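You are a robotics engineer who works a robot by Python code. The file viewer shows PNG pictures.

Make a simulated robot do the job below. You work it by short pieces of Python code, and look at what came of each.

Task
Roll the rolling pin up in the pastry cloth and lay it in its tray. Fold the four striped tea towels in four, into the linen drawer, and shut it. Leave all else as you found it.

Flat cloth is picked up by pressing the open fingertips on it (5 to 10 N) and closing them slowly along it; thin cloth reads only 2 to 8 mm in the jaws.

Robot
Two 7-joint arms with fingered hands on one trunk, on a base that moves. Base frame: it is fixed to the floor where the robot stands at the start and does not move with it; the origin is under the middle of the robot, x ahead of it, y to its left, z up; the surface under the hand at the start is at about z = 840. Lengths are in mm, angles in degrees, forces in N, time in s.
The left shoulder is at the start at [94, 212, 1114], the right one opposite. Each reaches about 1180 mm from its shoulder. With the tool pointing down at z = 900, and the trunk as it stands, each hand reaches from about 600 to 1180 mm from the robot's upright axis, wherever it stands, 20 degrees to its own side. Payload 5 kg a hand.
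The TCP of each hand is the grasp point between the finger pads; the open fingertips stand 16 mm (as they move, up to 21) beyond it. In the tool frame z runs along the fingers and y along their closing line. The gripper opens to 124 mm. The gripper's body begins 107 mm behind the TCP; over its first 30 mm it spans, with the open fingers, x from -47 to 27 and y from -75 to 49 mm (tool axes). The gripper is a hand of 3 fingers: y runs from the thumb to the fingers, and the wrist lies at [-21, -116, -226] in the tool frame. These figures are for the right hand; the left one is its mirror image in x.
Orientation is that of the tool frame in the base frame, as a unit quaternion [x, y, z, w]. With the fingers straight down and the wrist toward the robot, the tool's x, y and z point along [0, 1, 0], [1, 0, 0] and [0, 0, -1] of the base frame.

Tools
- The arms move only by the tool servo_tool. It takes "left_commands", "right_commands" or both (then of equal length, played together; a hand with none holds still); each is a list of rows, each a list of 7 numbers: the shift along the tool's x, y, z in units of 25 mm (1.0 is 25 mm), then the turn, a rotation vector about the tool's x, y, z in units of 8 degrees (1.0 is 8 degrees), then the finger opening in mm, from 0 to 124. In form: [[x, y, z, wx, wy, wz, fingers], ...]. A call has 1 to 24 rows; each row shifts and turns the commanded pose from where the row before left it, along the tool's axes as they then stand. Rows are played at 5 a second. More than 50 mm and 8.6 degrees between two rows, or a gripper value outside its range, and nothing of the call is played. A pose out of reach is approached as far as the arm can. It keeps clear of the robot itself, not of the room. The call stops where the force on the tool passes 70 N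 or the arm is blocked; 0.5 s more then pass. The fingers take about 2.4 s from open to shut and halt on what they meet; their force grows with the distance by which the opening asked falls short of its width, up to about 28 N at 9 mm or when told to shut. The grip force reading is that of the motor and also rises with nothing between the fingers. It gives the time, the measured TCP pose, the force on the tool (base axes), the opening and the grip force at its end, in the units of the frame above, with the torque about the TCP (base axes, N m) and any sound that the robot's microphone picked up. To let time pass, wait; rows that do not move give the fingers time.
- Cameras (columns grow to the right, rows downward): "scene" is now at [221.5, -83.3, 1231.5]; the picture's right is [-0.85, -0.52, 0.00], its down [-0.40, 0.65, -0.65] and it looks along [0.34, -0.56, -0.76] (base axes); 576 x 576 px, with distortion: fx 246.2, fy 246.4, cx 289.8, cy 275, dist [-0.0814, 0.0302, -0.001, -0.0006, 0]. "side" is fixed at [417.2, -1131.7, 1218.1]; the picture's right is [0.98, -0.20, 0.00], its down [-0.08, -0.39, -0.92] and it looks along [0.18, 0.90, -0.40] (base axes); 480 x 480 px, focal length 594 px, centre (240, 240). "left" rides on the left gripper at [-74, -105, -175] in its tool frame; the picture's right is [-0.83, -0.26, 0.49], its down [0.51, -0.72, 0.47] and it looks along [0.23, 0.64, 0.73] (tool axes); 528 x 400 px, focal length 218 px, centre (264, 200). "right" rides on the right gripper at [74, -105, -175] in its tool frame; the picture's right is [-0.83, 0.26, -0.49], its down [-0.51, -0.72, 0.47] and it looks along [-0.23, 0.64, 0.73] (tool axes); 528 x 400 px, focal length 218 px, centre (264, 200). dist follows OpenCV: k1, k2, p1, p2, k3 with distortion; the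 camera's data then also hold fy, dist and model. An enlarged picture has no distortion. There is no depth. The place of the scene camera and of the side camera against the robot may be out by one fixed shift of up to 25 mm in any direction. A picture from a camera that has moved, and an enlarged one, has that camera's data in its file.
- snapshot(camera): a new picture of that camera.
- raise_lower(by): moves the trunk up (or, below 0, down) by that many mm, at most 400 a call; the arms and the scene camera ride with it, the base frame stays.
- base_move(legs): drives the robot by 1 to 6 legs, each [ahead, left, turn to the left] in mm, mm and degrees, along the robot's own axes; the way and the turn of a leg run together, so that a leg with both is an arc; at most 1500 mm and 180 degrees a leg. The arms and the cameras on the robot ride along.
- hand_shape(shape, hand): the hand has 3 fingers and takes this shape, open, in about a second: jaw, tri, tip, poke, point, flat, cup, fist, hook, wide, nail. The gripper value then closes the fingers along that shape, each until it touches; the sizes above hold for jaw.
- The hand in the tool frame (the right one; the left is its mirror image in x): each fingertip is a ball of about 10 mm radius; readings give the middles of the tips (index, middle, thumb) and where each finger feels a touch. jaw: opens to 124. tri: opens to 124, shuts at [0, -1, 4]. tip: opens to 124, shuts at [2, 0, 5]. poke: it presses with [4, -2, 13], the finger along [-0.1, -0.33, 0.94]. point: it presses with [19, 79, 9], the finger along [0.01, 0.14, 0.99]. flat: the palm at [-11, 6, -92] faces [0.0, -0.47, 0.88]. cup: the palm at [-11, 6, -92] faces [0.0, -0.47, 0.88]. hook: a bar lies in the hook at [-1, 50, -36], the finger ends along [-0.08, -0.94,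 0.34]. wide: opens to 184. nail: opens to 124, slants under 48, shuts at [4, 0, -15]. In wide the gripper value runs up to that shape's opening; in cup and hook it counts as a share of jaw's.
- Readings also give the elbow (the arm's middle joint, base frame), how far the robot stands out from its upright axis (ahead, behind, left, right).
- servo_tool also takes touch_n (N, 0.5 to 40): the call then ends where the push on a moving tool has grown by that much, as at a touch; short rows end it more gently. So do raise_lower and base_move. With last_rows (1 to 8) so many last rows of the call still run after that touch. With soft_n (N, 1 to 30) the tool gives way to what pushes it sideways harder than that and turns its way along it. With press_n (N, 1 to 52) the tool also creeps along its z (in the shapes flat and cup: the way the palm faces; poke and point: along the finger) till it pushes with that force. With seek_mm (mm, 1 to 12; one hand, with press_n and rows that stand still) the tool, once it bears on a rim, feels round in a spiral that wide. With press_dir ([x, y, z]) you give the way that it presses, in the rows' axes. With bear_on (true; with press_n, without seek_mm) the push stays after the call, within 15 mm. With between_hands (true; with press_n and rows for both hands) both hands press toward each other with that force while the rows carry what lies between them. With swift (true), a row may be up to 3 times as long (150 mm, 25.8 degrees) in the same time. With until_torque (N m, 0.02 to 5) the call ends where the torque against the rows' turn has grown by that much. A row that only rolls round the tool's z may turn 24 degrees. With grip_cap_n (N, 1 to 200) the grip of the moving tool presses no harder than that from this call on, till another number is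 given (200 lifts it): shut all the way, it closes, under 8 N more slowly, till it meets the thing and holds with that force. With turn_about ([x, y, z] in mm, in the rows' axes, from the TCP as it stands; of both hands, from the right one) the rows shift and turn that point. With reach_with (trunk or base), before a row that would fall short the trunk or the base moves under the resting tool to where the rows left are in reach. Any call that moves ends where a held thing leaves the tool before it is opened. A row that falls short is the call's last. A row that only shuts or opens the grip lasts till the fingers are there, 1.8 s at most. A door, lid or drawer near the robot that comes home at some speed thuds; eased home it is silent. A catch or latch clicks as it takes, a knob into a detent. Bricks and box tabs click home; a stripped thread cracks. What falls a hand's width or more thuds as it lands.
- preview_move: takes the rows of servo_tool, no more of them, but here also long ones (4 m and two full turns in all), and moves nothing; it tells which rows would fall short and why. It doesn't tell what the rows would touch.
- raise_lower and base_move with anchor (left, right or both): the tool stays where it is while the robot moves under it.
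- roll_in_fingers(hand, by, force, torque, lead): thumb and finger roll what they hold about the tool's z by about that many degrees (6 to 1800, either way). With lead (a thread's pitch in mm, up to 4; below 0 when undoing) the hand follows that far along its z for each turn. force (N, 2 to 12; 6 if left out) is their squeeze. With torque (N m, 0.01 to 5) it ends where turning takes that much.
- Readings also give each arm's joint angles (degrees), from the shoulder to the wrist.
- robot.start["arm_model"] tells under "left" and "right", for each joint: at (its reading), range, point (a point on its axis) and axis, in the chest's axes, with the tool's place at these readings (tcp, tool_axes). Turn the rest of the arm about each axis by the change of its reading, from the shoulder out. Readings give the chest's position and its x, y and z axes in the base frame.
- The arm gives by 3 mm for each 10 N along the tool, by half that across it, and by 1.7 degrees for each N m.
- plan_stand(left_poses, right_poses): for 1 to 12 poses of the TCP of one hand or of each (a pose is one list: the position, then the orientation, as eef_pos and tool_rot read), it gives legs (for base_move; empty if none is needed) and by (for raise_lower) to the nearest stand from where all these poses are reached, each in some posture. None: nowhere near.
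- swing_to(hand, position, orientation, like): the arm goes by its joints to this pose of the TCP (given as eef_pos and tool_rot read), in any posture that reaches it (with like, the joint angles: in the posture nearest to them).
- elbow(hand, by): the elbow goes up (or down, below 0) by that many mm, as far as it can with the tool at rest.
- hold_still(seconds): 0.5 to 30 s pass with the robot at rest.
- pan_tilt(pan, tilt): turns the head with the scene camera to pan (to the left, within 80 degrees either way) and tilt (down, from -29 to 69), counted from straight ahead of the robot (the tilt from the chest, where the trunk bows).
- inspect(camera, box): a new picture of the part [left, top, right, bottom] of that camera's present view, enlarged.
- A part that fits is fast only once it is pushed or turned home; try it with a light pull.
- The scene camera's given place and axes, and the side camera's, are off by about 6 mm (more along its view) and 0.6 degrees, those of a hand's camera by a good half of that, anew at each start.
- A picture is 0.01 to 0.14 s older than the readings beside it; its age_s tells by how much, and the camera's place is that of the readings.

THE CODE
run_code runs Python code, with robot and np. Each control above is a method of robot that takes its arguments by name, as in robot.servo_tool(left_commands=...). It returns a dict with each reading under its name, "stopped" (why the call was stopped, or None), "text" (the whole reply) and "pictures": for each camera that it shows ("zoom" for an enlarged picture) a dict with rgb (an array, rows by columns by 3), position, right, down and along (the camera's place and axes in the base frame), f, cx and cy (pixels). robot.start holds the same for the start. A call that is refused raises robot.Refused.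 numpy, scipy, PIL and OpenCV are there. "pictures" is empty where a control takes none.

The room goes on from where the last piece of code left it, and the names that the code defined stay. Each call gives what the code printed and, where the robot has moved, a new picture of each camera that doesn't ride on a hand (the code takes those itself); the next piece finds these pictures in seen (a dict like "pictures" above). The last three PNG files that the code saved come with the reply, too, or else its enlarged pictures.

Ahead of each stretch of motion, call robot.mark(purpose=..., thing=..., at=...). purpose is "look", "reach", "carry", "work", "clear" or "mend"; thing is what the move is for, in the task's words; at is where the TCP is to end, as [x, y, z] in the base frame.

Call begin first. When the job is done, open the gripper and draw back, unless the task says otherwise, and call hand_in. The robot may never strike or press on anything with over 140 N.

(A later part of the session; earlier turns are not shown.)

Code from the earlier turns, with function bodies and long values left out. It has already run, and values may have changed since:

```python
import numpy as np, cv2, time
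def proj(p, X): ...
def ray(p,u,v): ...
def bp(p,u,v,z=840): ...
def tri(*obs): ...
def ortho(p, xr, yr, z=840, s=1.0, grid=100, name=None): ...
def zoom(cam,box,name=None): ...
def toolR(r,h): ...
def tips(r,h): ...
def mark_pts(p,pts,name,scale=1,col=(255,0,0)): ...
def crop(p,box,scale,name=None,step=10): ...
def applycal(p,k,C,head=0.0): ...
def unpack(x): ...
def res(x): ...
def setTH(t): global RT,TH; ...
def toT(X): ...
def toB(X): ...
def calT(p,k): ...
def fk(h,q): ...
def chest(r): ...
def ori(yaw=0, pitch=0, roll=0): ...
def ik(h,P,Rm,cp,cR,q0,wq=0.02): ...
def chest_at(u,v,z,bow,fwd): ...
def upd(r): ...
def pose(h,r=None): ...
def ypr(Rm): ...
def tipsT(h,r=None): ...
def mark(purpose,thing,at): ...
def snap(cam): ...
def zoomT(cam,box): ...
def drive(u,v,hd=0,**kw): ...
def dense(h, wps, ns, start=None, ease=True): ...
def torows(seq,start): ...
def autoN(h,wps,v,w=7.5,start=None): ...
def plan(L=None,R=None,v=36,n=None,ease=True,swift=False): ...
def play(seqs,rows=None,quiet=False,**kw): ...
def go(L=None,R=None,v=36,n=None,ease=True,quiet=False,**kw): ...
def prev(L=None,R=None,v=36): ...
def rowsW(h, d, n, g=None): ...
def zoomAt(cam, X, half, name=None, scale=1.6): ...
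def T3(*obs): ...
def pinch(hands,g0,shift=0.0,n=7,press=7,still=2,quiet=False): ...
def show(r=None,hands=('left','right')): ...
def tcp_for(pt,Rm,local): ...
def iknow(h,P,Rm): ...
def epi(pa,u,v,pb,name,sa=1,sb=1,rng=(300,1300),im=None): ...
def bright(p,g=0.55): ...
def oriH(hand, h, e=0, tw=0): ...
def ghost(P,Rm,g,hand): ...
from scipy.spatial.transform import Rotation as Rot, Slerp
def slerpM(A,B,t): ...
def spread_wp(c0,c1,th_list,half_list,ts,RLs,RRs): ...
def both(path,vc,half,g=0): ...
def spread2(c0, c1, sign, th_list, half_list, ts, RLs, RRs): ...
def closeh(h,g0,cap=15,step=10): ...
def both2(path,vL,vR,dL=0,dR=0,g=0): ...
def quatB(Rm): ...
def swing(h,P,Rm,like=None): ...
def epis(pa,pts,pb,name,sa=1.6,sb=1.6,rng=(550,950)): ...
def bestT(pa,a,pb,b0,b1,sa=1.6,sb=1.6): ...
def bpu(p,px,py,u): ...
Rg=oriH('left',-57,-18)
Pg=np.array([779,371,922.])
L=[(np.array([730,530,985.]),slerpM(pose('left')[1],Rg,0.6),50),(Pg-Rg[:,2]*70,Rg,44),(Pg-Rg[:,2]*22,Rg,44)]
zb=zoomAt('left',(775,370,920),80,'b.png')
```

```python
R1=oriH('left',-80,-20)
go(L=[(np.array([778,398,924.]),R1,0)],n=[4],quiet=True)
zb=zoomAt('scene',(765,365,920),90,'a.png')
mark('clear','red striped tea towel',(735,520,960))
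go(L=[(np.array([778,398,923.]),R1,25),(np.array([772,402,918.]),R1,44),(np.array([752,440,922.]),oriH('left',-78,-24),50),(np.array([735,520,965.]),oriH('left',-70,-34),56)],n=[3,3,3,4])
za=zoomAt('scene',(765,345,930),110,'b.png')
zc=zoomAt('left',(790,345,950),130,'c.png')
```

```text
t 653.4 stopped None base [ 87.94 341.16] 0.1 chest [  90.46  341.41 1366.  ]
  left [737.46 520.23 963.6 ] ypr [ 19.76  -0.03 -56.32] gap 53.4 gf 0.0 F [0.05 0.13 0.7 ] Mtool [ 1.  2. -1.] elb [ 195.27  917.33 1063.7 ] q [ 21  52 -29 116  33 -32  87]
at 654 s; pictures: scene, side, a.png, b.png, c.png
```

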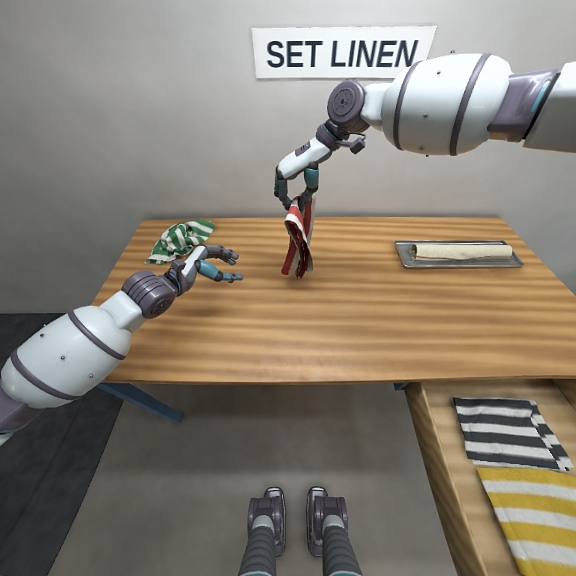

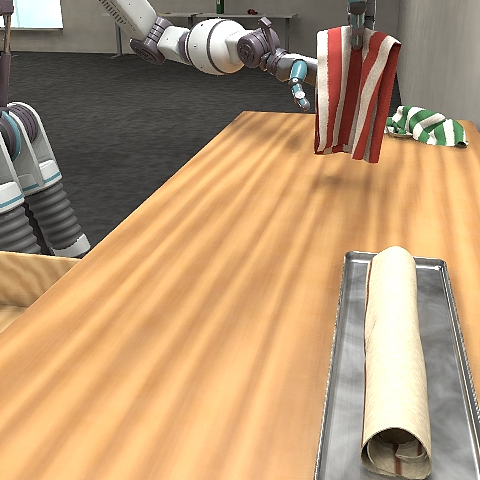

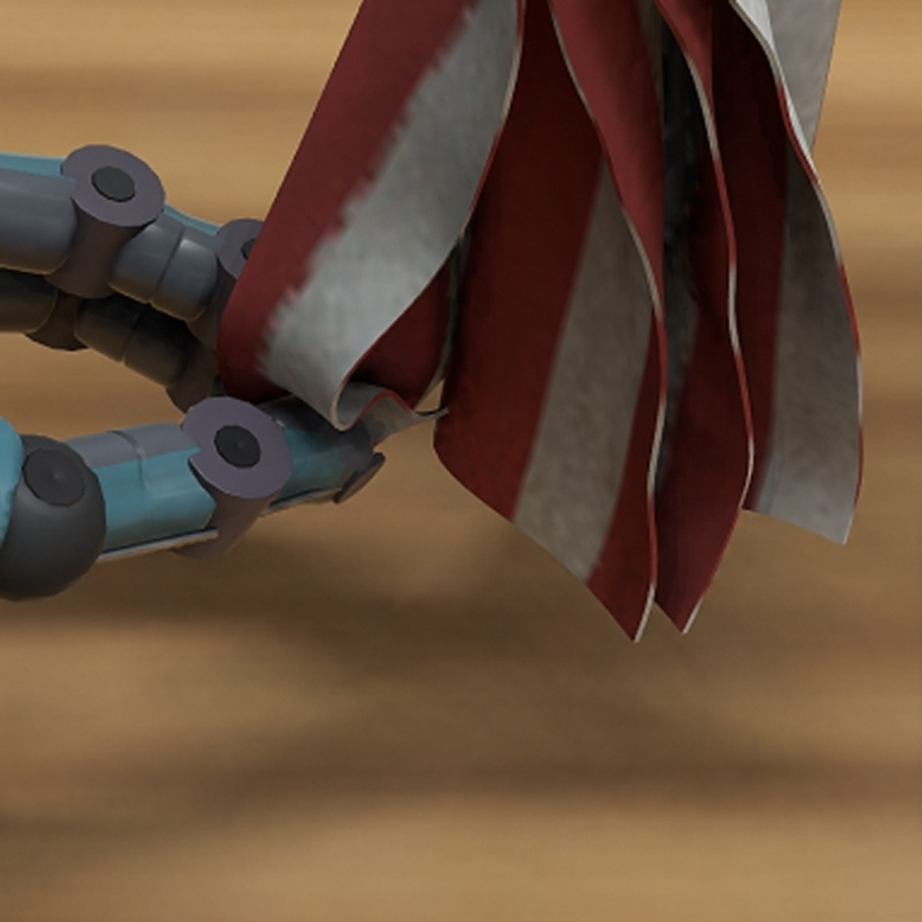

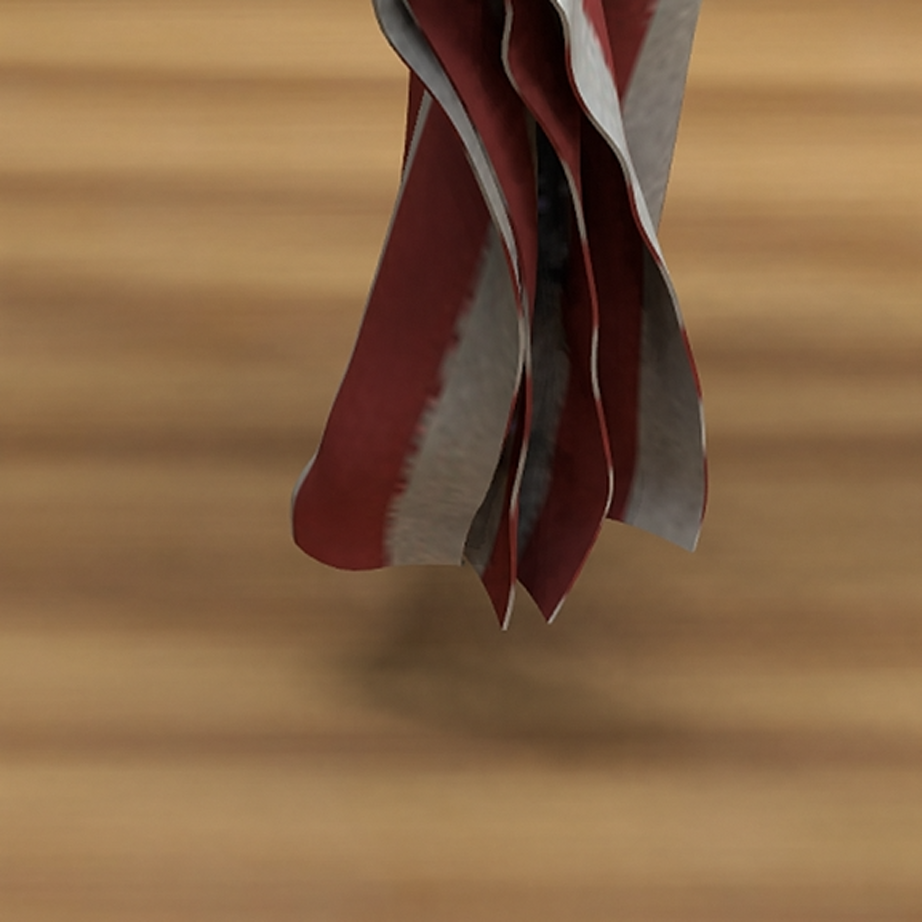

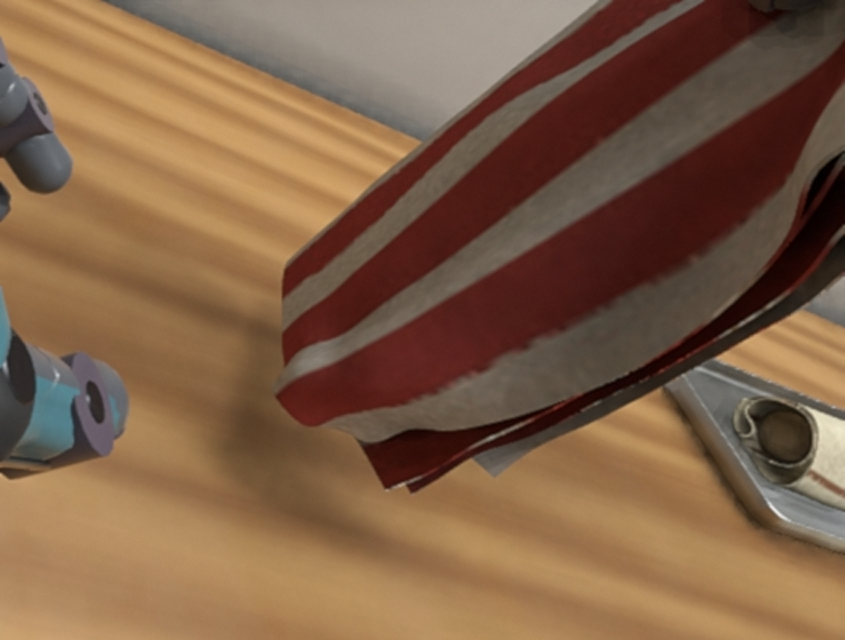

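```python
zb=zoomAt('left',(765,355,915),60,'b.png')
za=zoomAt('scene',(765,345,915),70,'a.png')
print(T3((za,1.6,465,520),(zb,1.6,420,330)))
```

```text
(array([768.89, 346.06, 903.01]), array([3., 3.]))
at 654 s; pictures: b.png, a.png
```

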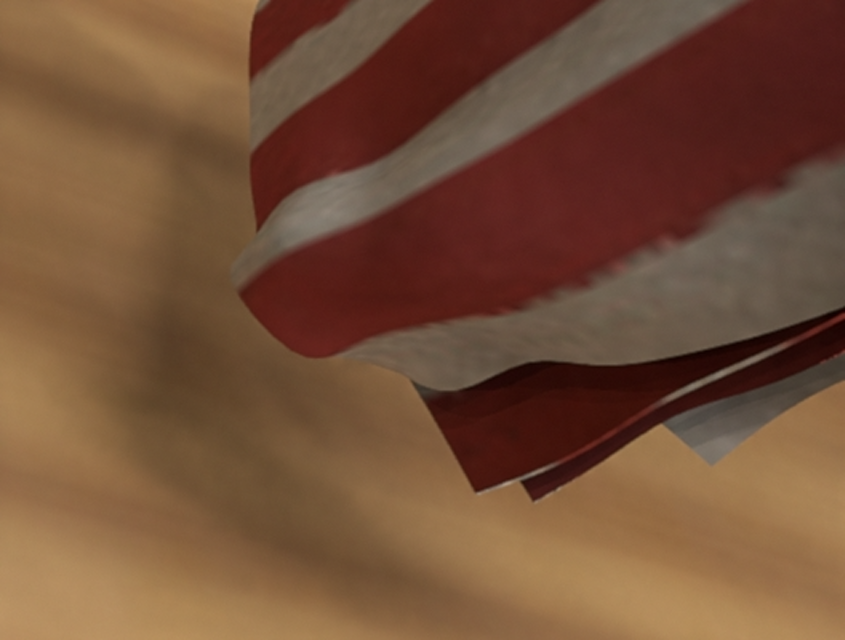

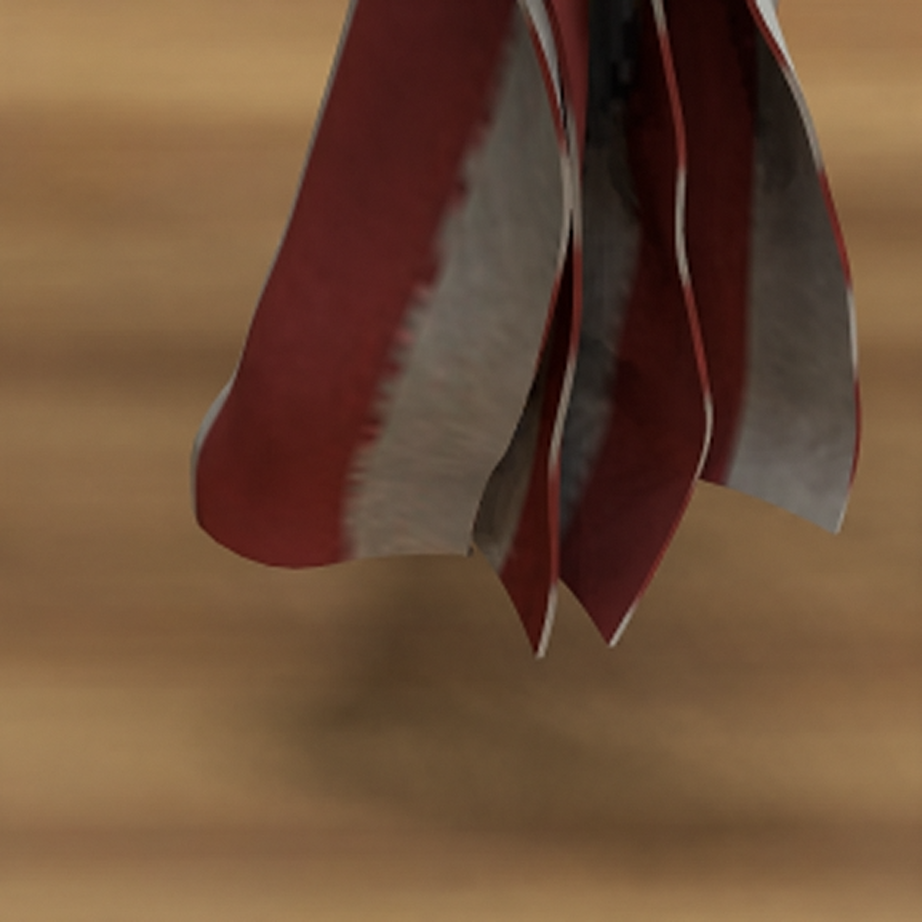

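```python
R=[(np.array([680,70,1130.]),ori(90,0),0),(np.array([490,-160,1130.]),ori(90,0),0),(np.array([345,-320,1085.]),ori(90,-3),0),(np.array([331,-408,955.]),ori(90,-5),0)]
prev(R=R)
```

```text
every row is in reach
at 654 s; pictures: scene, side
```

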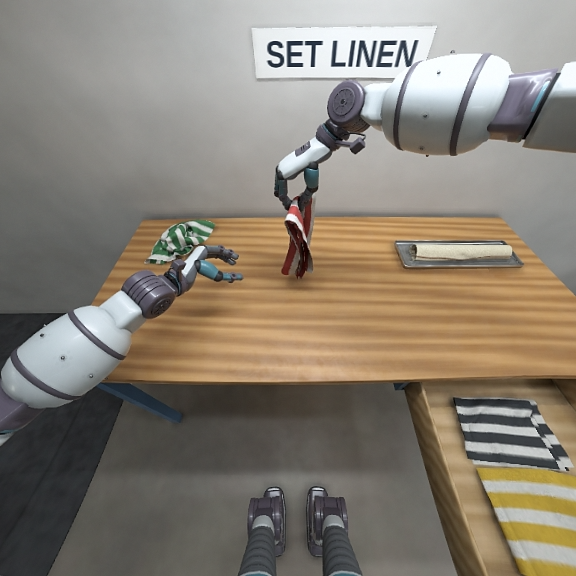

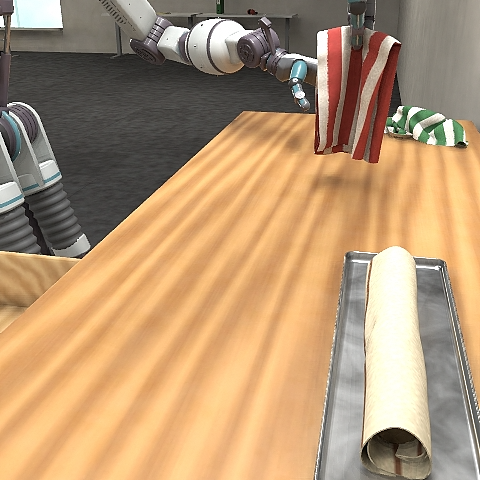

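```python
mark('carry','red striped tea towel to the linen drawer',(338,-178,723))
go(R=R,n=[9,9,6,7])
upd(robot.hold_still(seconds=0.6))
za=zoomAt('scene',(335,-330,780),230,'a.png')
zb=zoomAt('right',(335,-380,760),200,'b.png')
```

```text
t 661.6 stopped None base [ 87.94 341.16] 0.1 chest [  89.91  341.16 1367.3 ]
  right [ 328.04 -408.82  956.3 ] ypr [89.63 -4.95  0.1 ] gap 9.0 gf 14.7 F [ 0.96  0.54 -1.5 ] Mtool [ 4.  0. -2.] elb [ -37.14 -322.49 1312.8 ] q [ 114  113 -117   91  115  -87 -115]
at 663 s; pictures: scene, side, a.png, b.png
```

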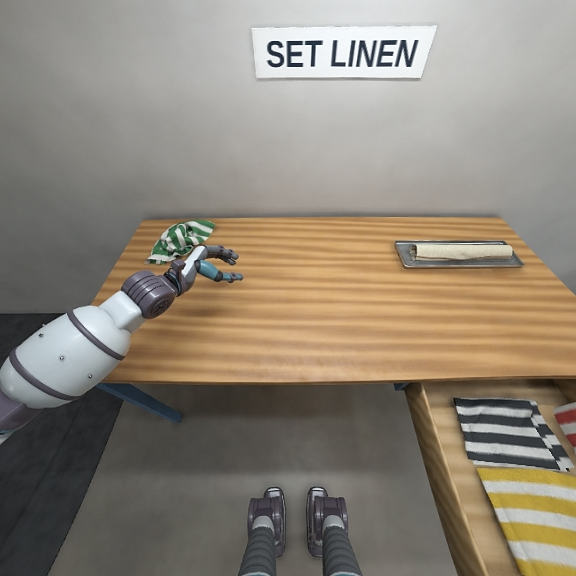

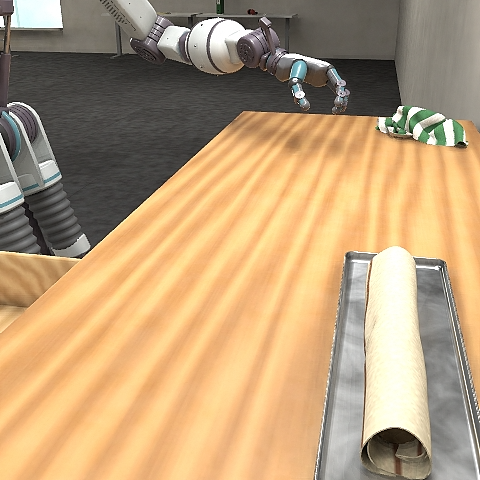

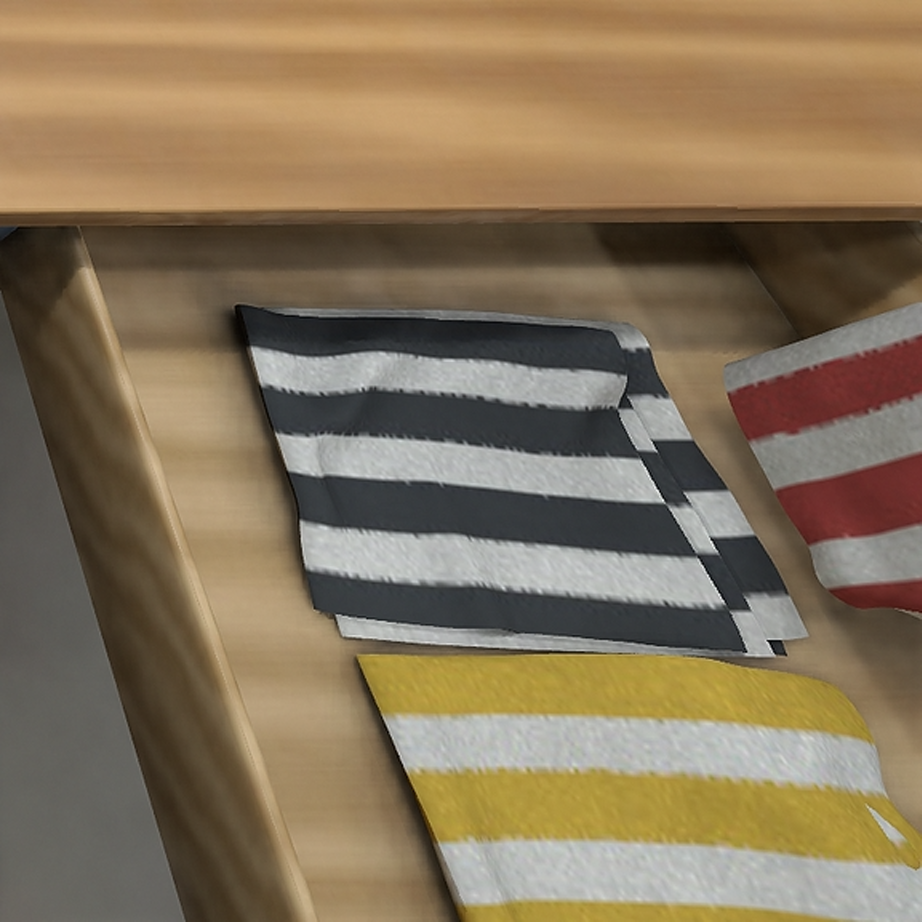

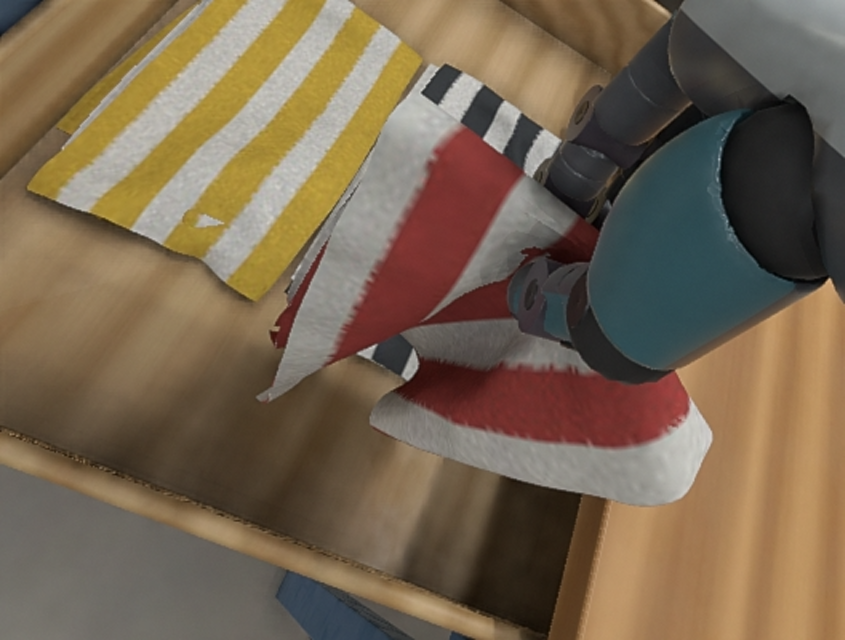

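```python
path=[(330,-393,932,-5),(331,-379,911,-6),(334,-339,880,-8),(337,-279,828,-10),(338,-219,771,-13),(338,-177,733,-15),(338,-162,722,-16)]
R=[(np.array([u,v,z],float),ori(90,p),0) for u,v,z,p in path]
prev(R=R)
go(R=R,n=[2,2,3,4,4,3,2])
za=zoomAt('scene',(335,-260,720),210,'a.png')
zb=zoomAt('right',(335,-230,700),160,'b.png')
```

```text
every row is in reach
t 668.1 stopped None base [ 87.94 341.16] 0.1 chest [  90.12  340.93 1367.5 ]
  right [ 337.22 -160.96  720.5 ] ypr [ 90.13 -16.12   0.12] gap 9.0 gf 15.2 F [-0.56 -0.47  0.6 ] Mtool [-0. -2. -5.] elb [ 136.22 -346.77 1326.5 ] q [  80   89 -126  112   93  -29  -81]
at 668 s; pictures: scene, side, a.png, b.png
```

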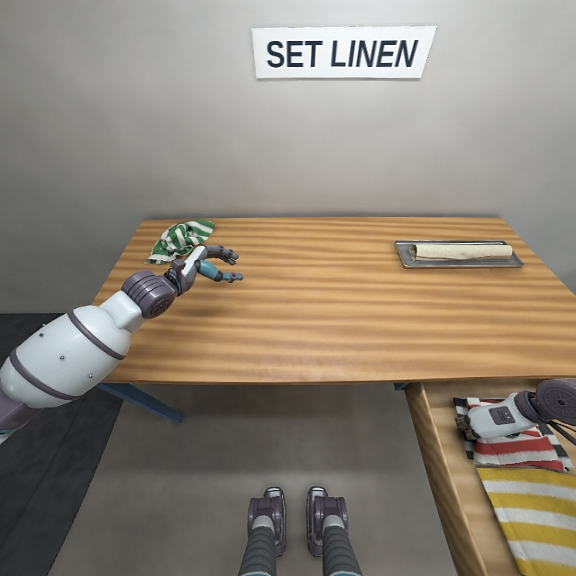

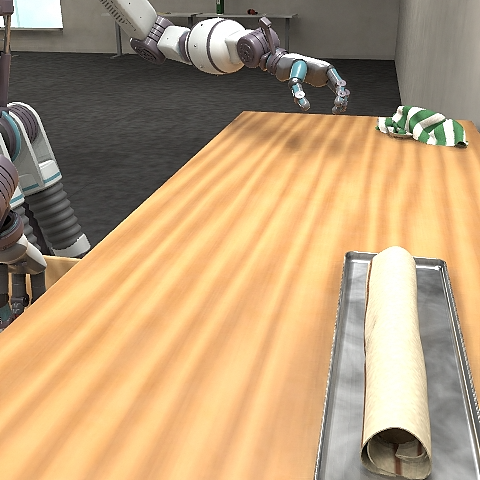

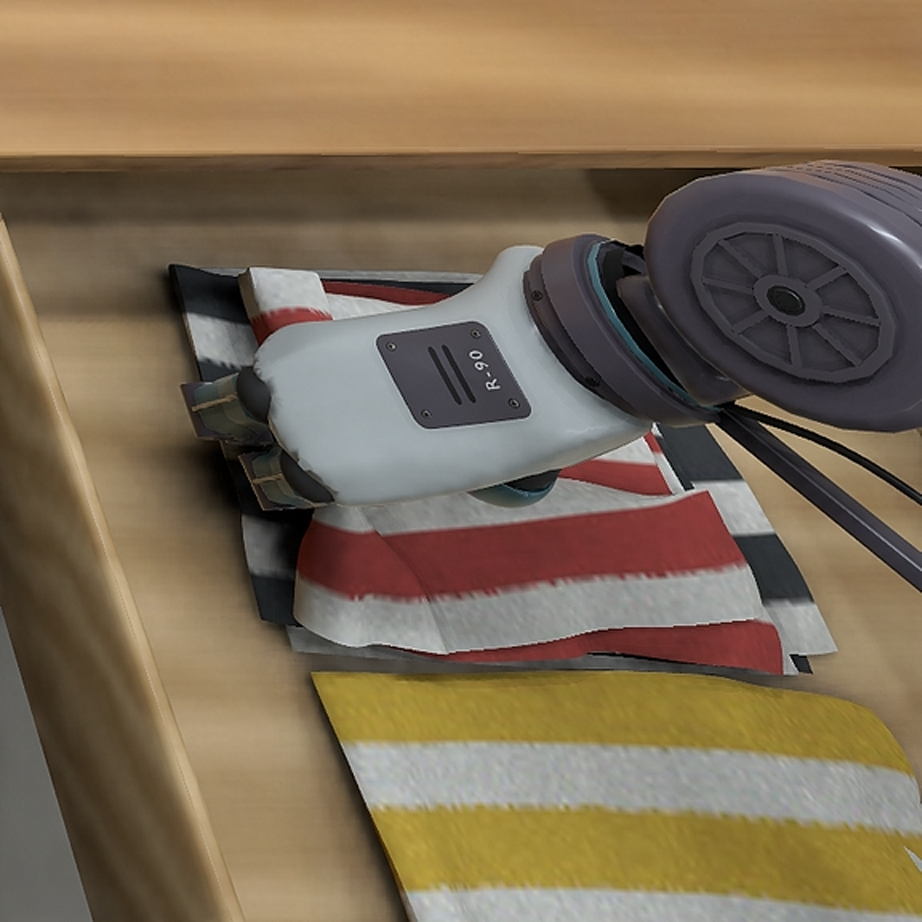

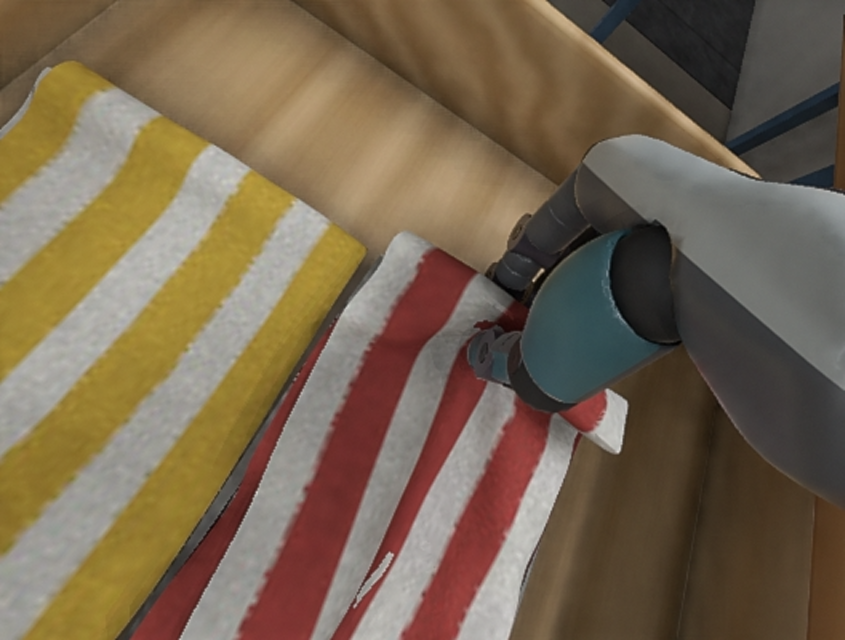

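```python
mark('clear','red striped tea towel',(338,-150,900))
R=[(np.array([338,-159,722.]),ori(90,-16),14),(np.array([338,-150,724.]),ori(90,-16),30),(np.array([338,-137,736.]),ori(90,-14),48),(np.array([338,-130,775.]),ori(90,-8),52),(np.array([338,-150,900.]),ori(88,0),56)]
go(R=R,n=[2,2,3,2,5])
za=zoomAt('scene',(335,-260,700),190,'a.png')
zb=zoomAt('right',(335,-230,700),170,'b.png')
o=ortho(za,(50,480),(-520,0),z=700,s=1.8,grid=50,name='c.png')
```

```text
t 671.6 stopped None base [ 87.85 341.12] 0.1 chest [  90.37  341.37 1366.1 ]
  right [ 336.51 -149.78  902.3 ] ypr [88.12  0.19 -0.31] gap 53.5 gf 0.1 F [ 0.11 -0.5   0.5 ] Mtool [-0.  0. -2.] elb [  -1.46 -336.26 1380.6 ] q [  84  108 -111  120  120  -52 -100]
at 672 s; pictures: scene, side, a.png, b.png, c.png
```

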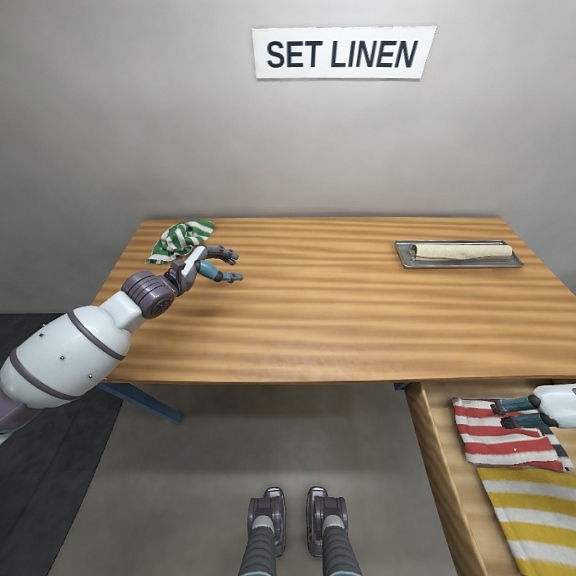

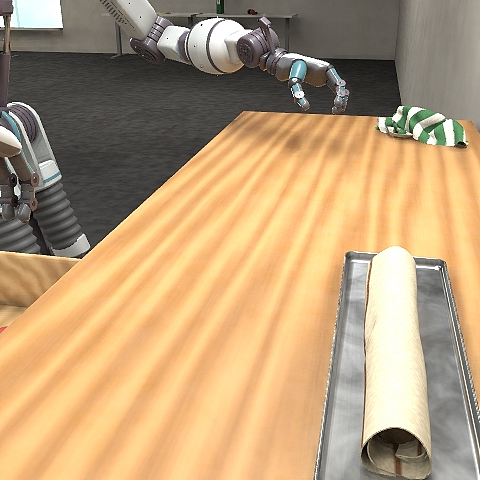

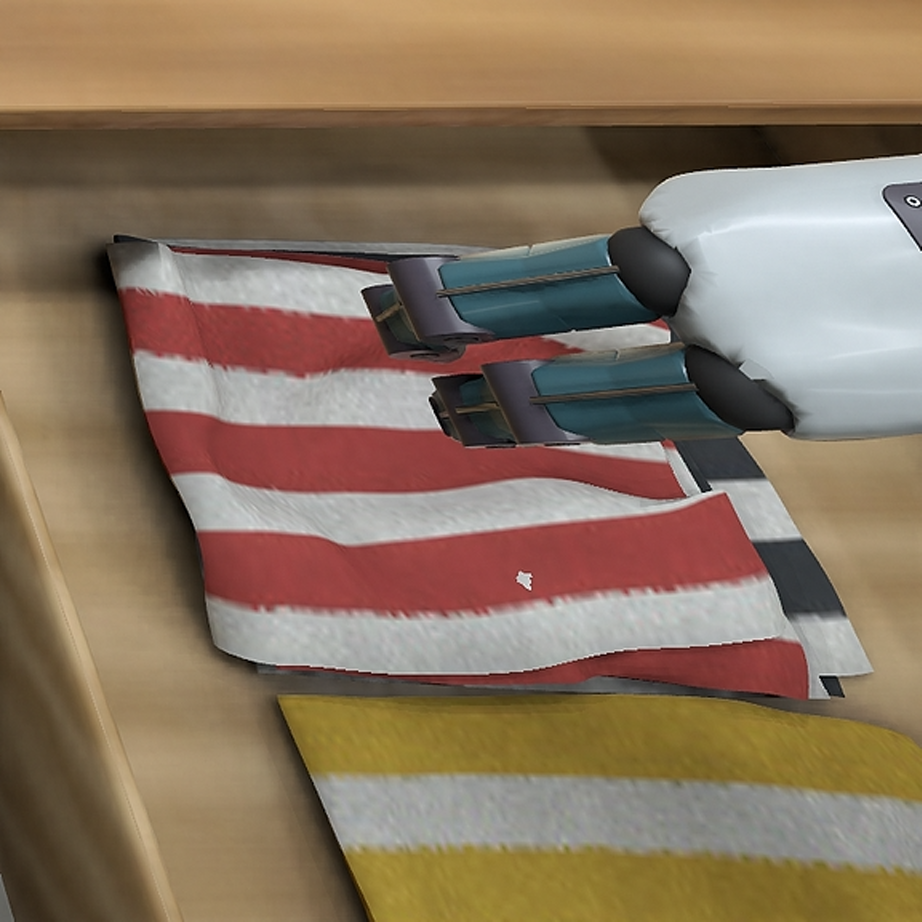

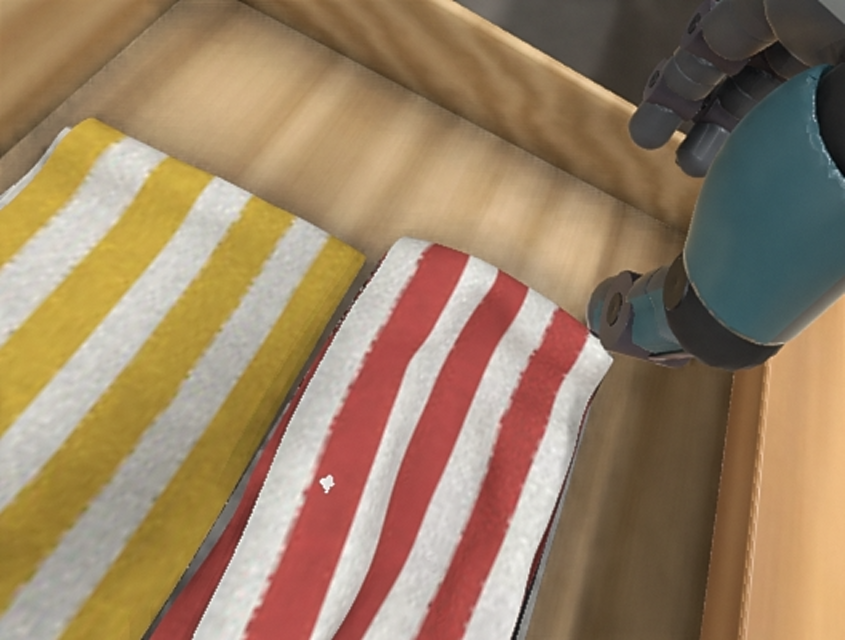

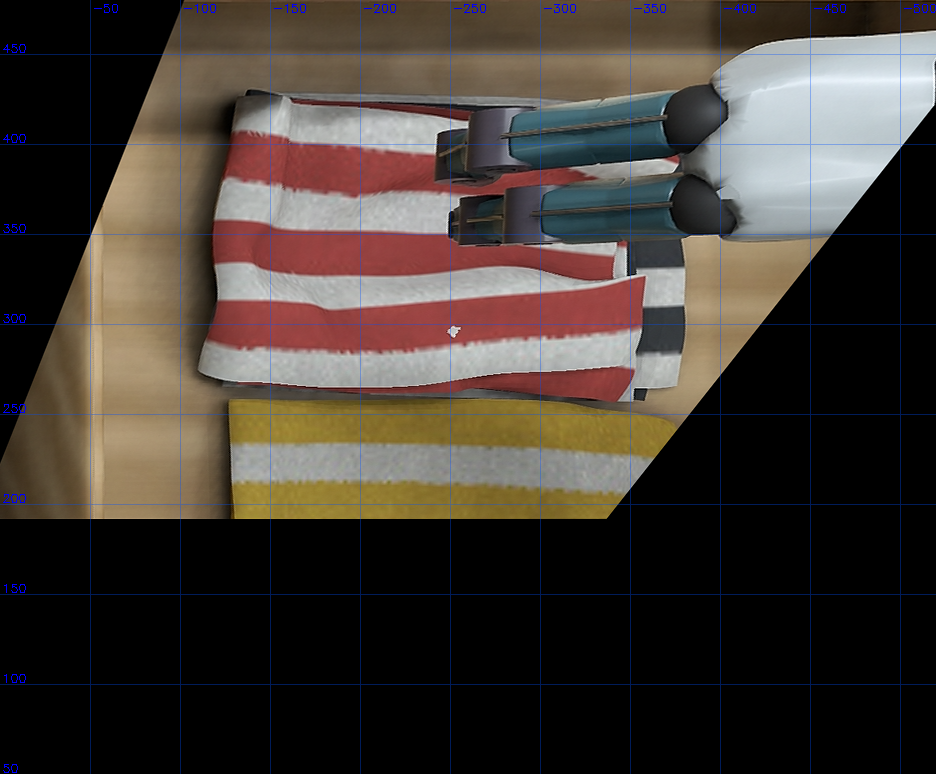

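```python
ga=zoomAt('scene',(990,830,860),170,'a.png')
gb=zoomAt('side',(990,830,870),150,'b.png')
o=ortho(ga,(800,1160),(620,1020),z=850,s=2.3,grid=50,name='c.png')
```

```text
at 672 s; pictures: a.png, b.png, c.png
```

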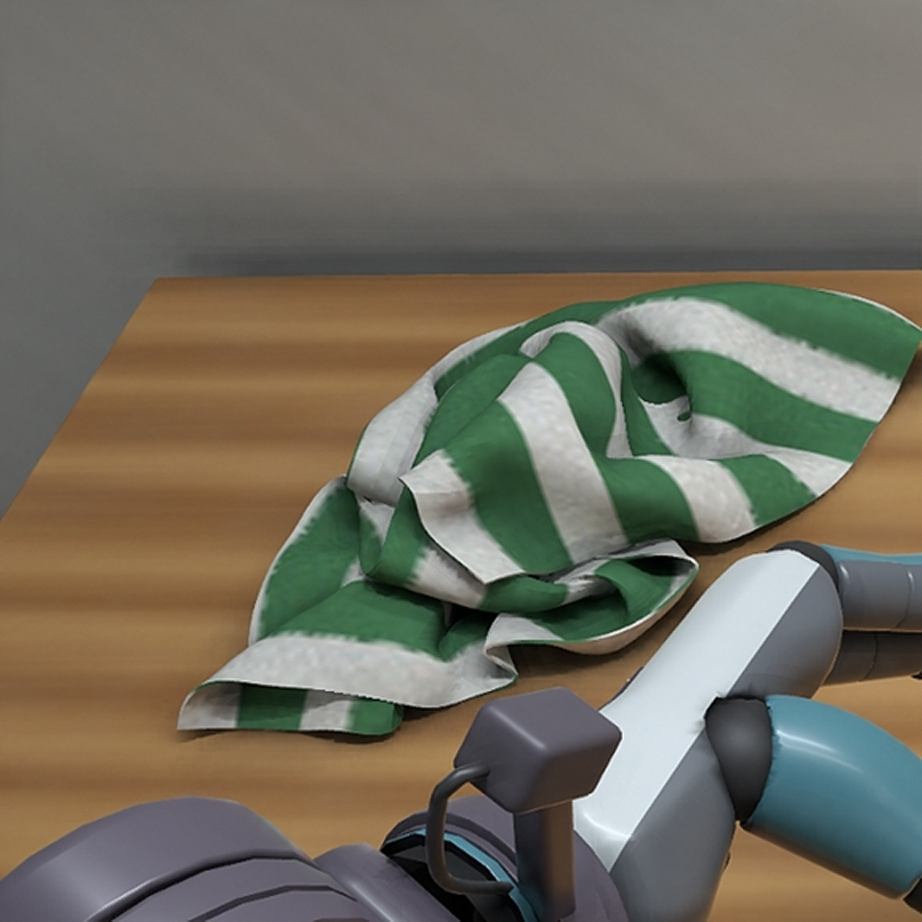

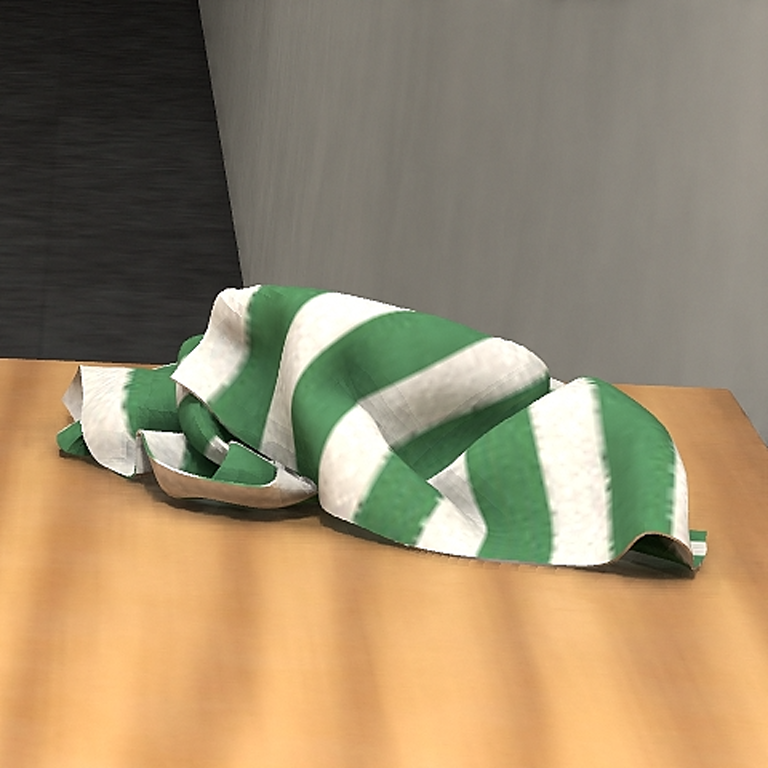

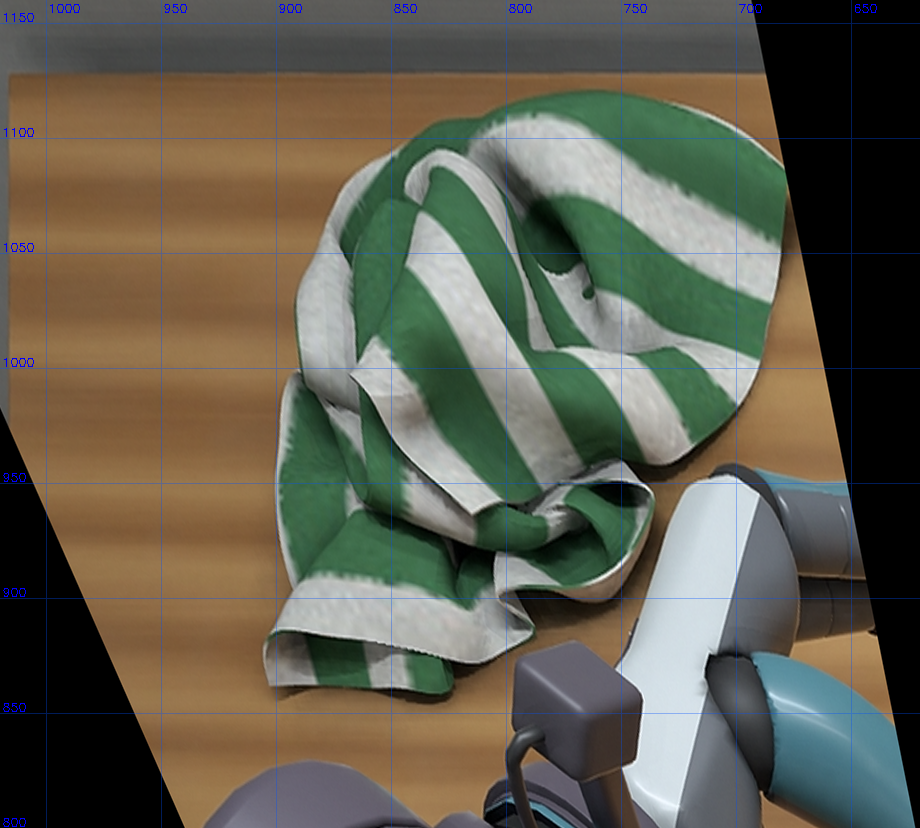

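```python
X,e=T3((ga,1.6,487,583),(gb,1.6,172,376)); print(X,e)
print(T3((ga,1.6,402,478),(gb,1.6,222,292)))
ha=zoomAt('scene',X+np.array([10,0,0]),75,'a.png')
hb=zoomAt('side',X+np.array([10,0,0]),75,'b.png')
```

```text
[907.31 794.6  877.52] [0.2 0.2]
(array([925.45, 818.45, 908.26]), array([3., 3.]))
at 672 s; pictures: a.png, b.png
```

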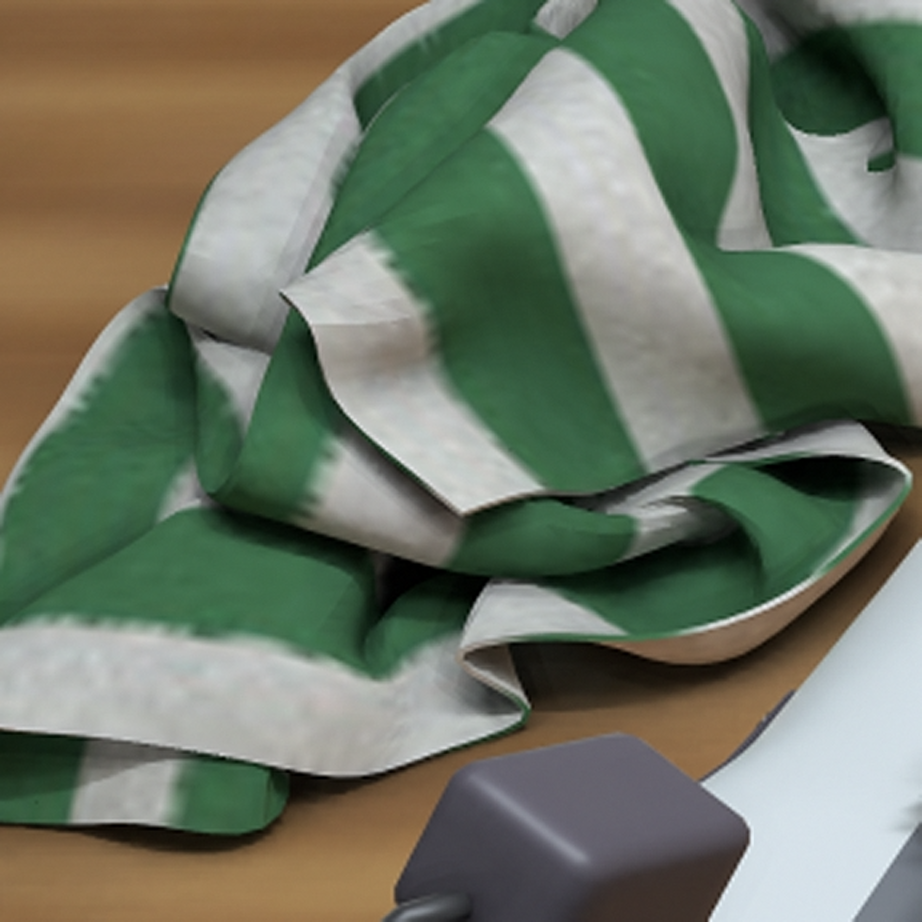

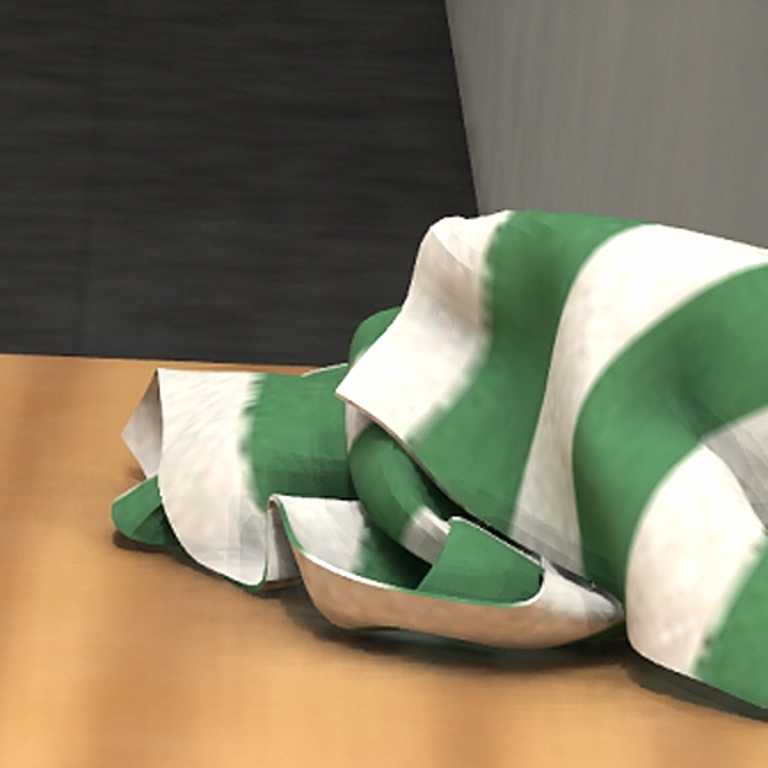

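```python
print(T3((ga,1.6,179,728),(hb,1.6,122,437)))
print(T3((ga,1.6,200,683),(hb,1.6,159,369)))
ia=zoomAt('scene',(865,865,855),55,'a.png')
ib=zoomAt('side',(870,865,855),50,'b.png')
```

```text
(array([868.21, 907.9 , 842.68]), array([1., 1.]))
(array([874.28, 894.51, 859.97]), array([0.8, 0.8]))
at 672 s; pictures: a.png, b.png
```

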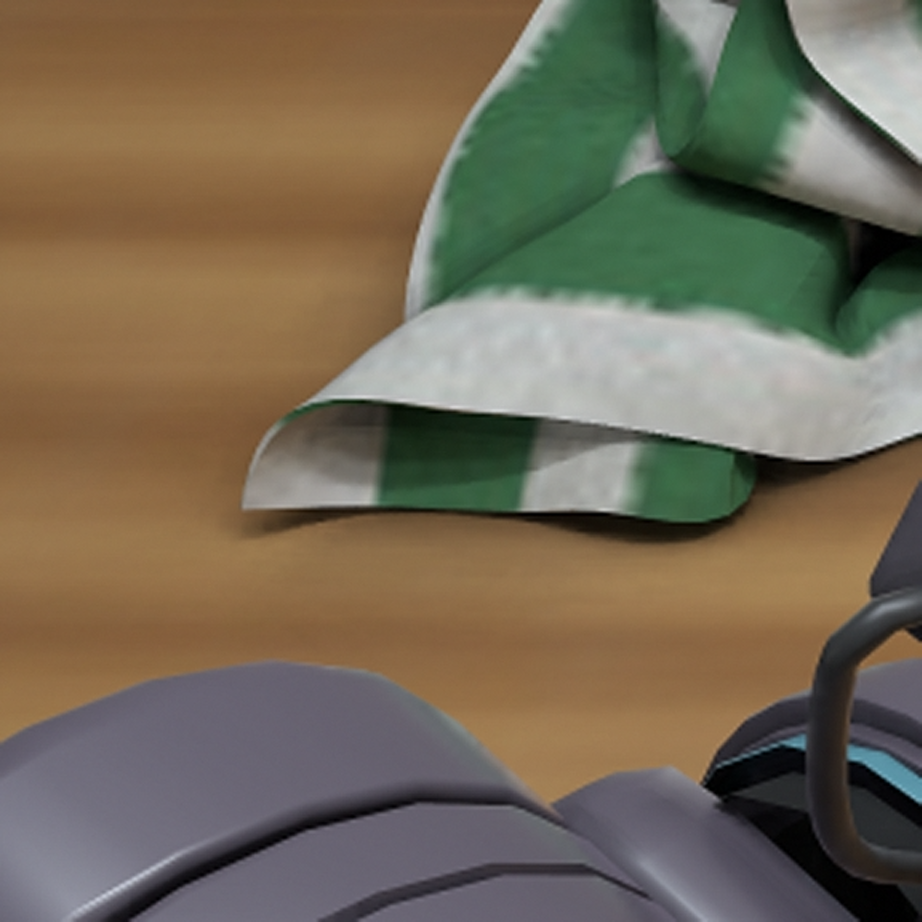

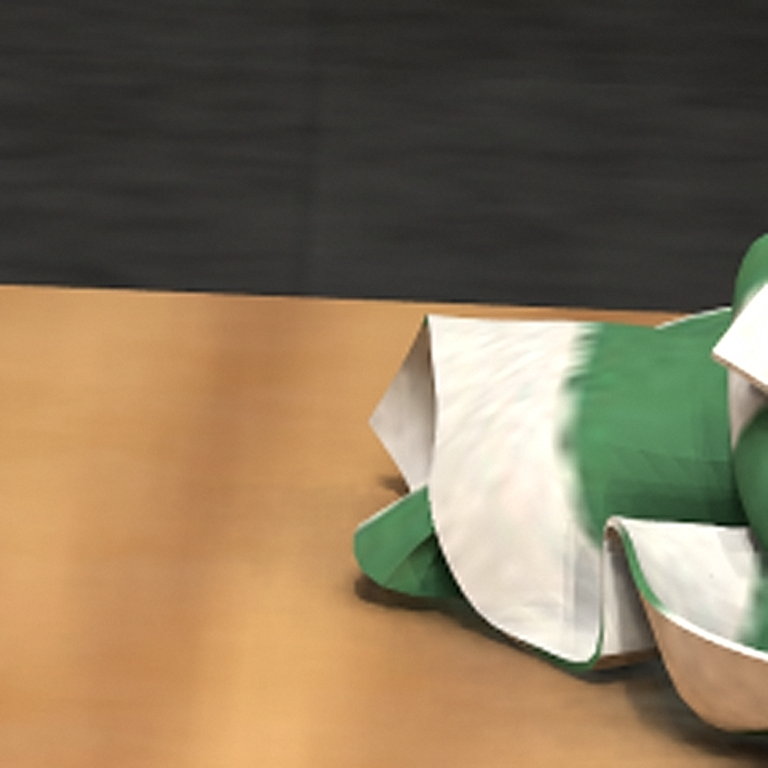

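```python
Rp=ori(-10,40)
th_loc=np.array([0,-23,2.5])
Ph=tcp_for((815,887,878),Rp,th_loc); print(Ph)
RL0=pose('left')[1]
L=[(np.array([750,680,985.]),slerpM(RL0,Rp,0.5),40),(np.array([785,850,945.]),slerpM(RL0,Rp,0.92),28),(Ph,Rp,26)]
prev(L=L)
print(iknow('left',Ph,Rp))
```

```text
[830.77 884.22 894.7 ]
every row is in reach
left [831. 884. 895.] q [ 20.  61. -25.  84.   4.   4.  57.] err 0.0 elbow [ 181.  963. 1124.] wrist [604. 946. 993.]
[ 20.47  60.79 -24.69  84.14   3.86   3.83  57.06]
at 672 s; pictures: scene, side
```

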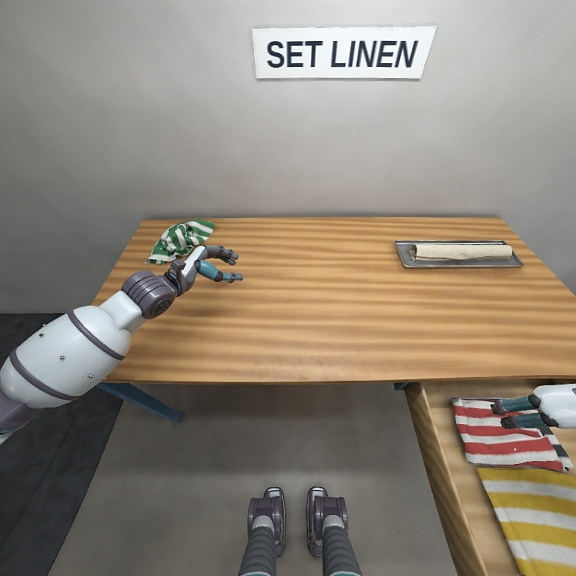

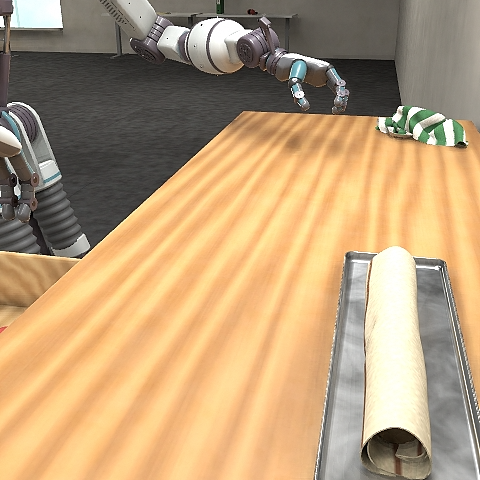

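```python
Rp=ori(-20,40)
Ph=tcp_for((822,897,876),Rp,th_loc)
L=[(np.array([752,690,985.]),slerpM(RL0,Rp,0.5),40),(np.array([790,865,945.]),slerpM(RL0,Rp,0.92),28),(Ph,Rp,26)]
mark('reach','corner of the green striped tea towel',(903,870,870))
go(L=L,n=[6,6,4])
la=zoomAt('left',(875,878,855),55,'a.png')
print(tipsT('left'))
ia=zoomAt('scene',(865,865,855),70,'b.png')
ib=zoomAt('side',(860,875,860),60,'c.png')
```

```text
t 675.3 stopped None base [ 87.94 341.16] 0.1 chest [  90.37  342.35 1365.4 ]
  left [836.92 888.63 891.6 ] ypr [-19.95  39.82   0.11] gap 27.3 gf 0.0 F [-0.03  0.31 -0.1 ] Mtool [-1.  2.  1.] elb [ 217.19  979.96 1164.1 ] q [ 34  66 -43  76   8  18  58]
[[854.03 873.92 902.67]
 [861.65 896.47 902.68]
 [822.13 894.53 875.08]]
at 675 s; pictures: scene, side, a.png, b.png, c.png
```

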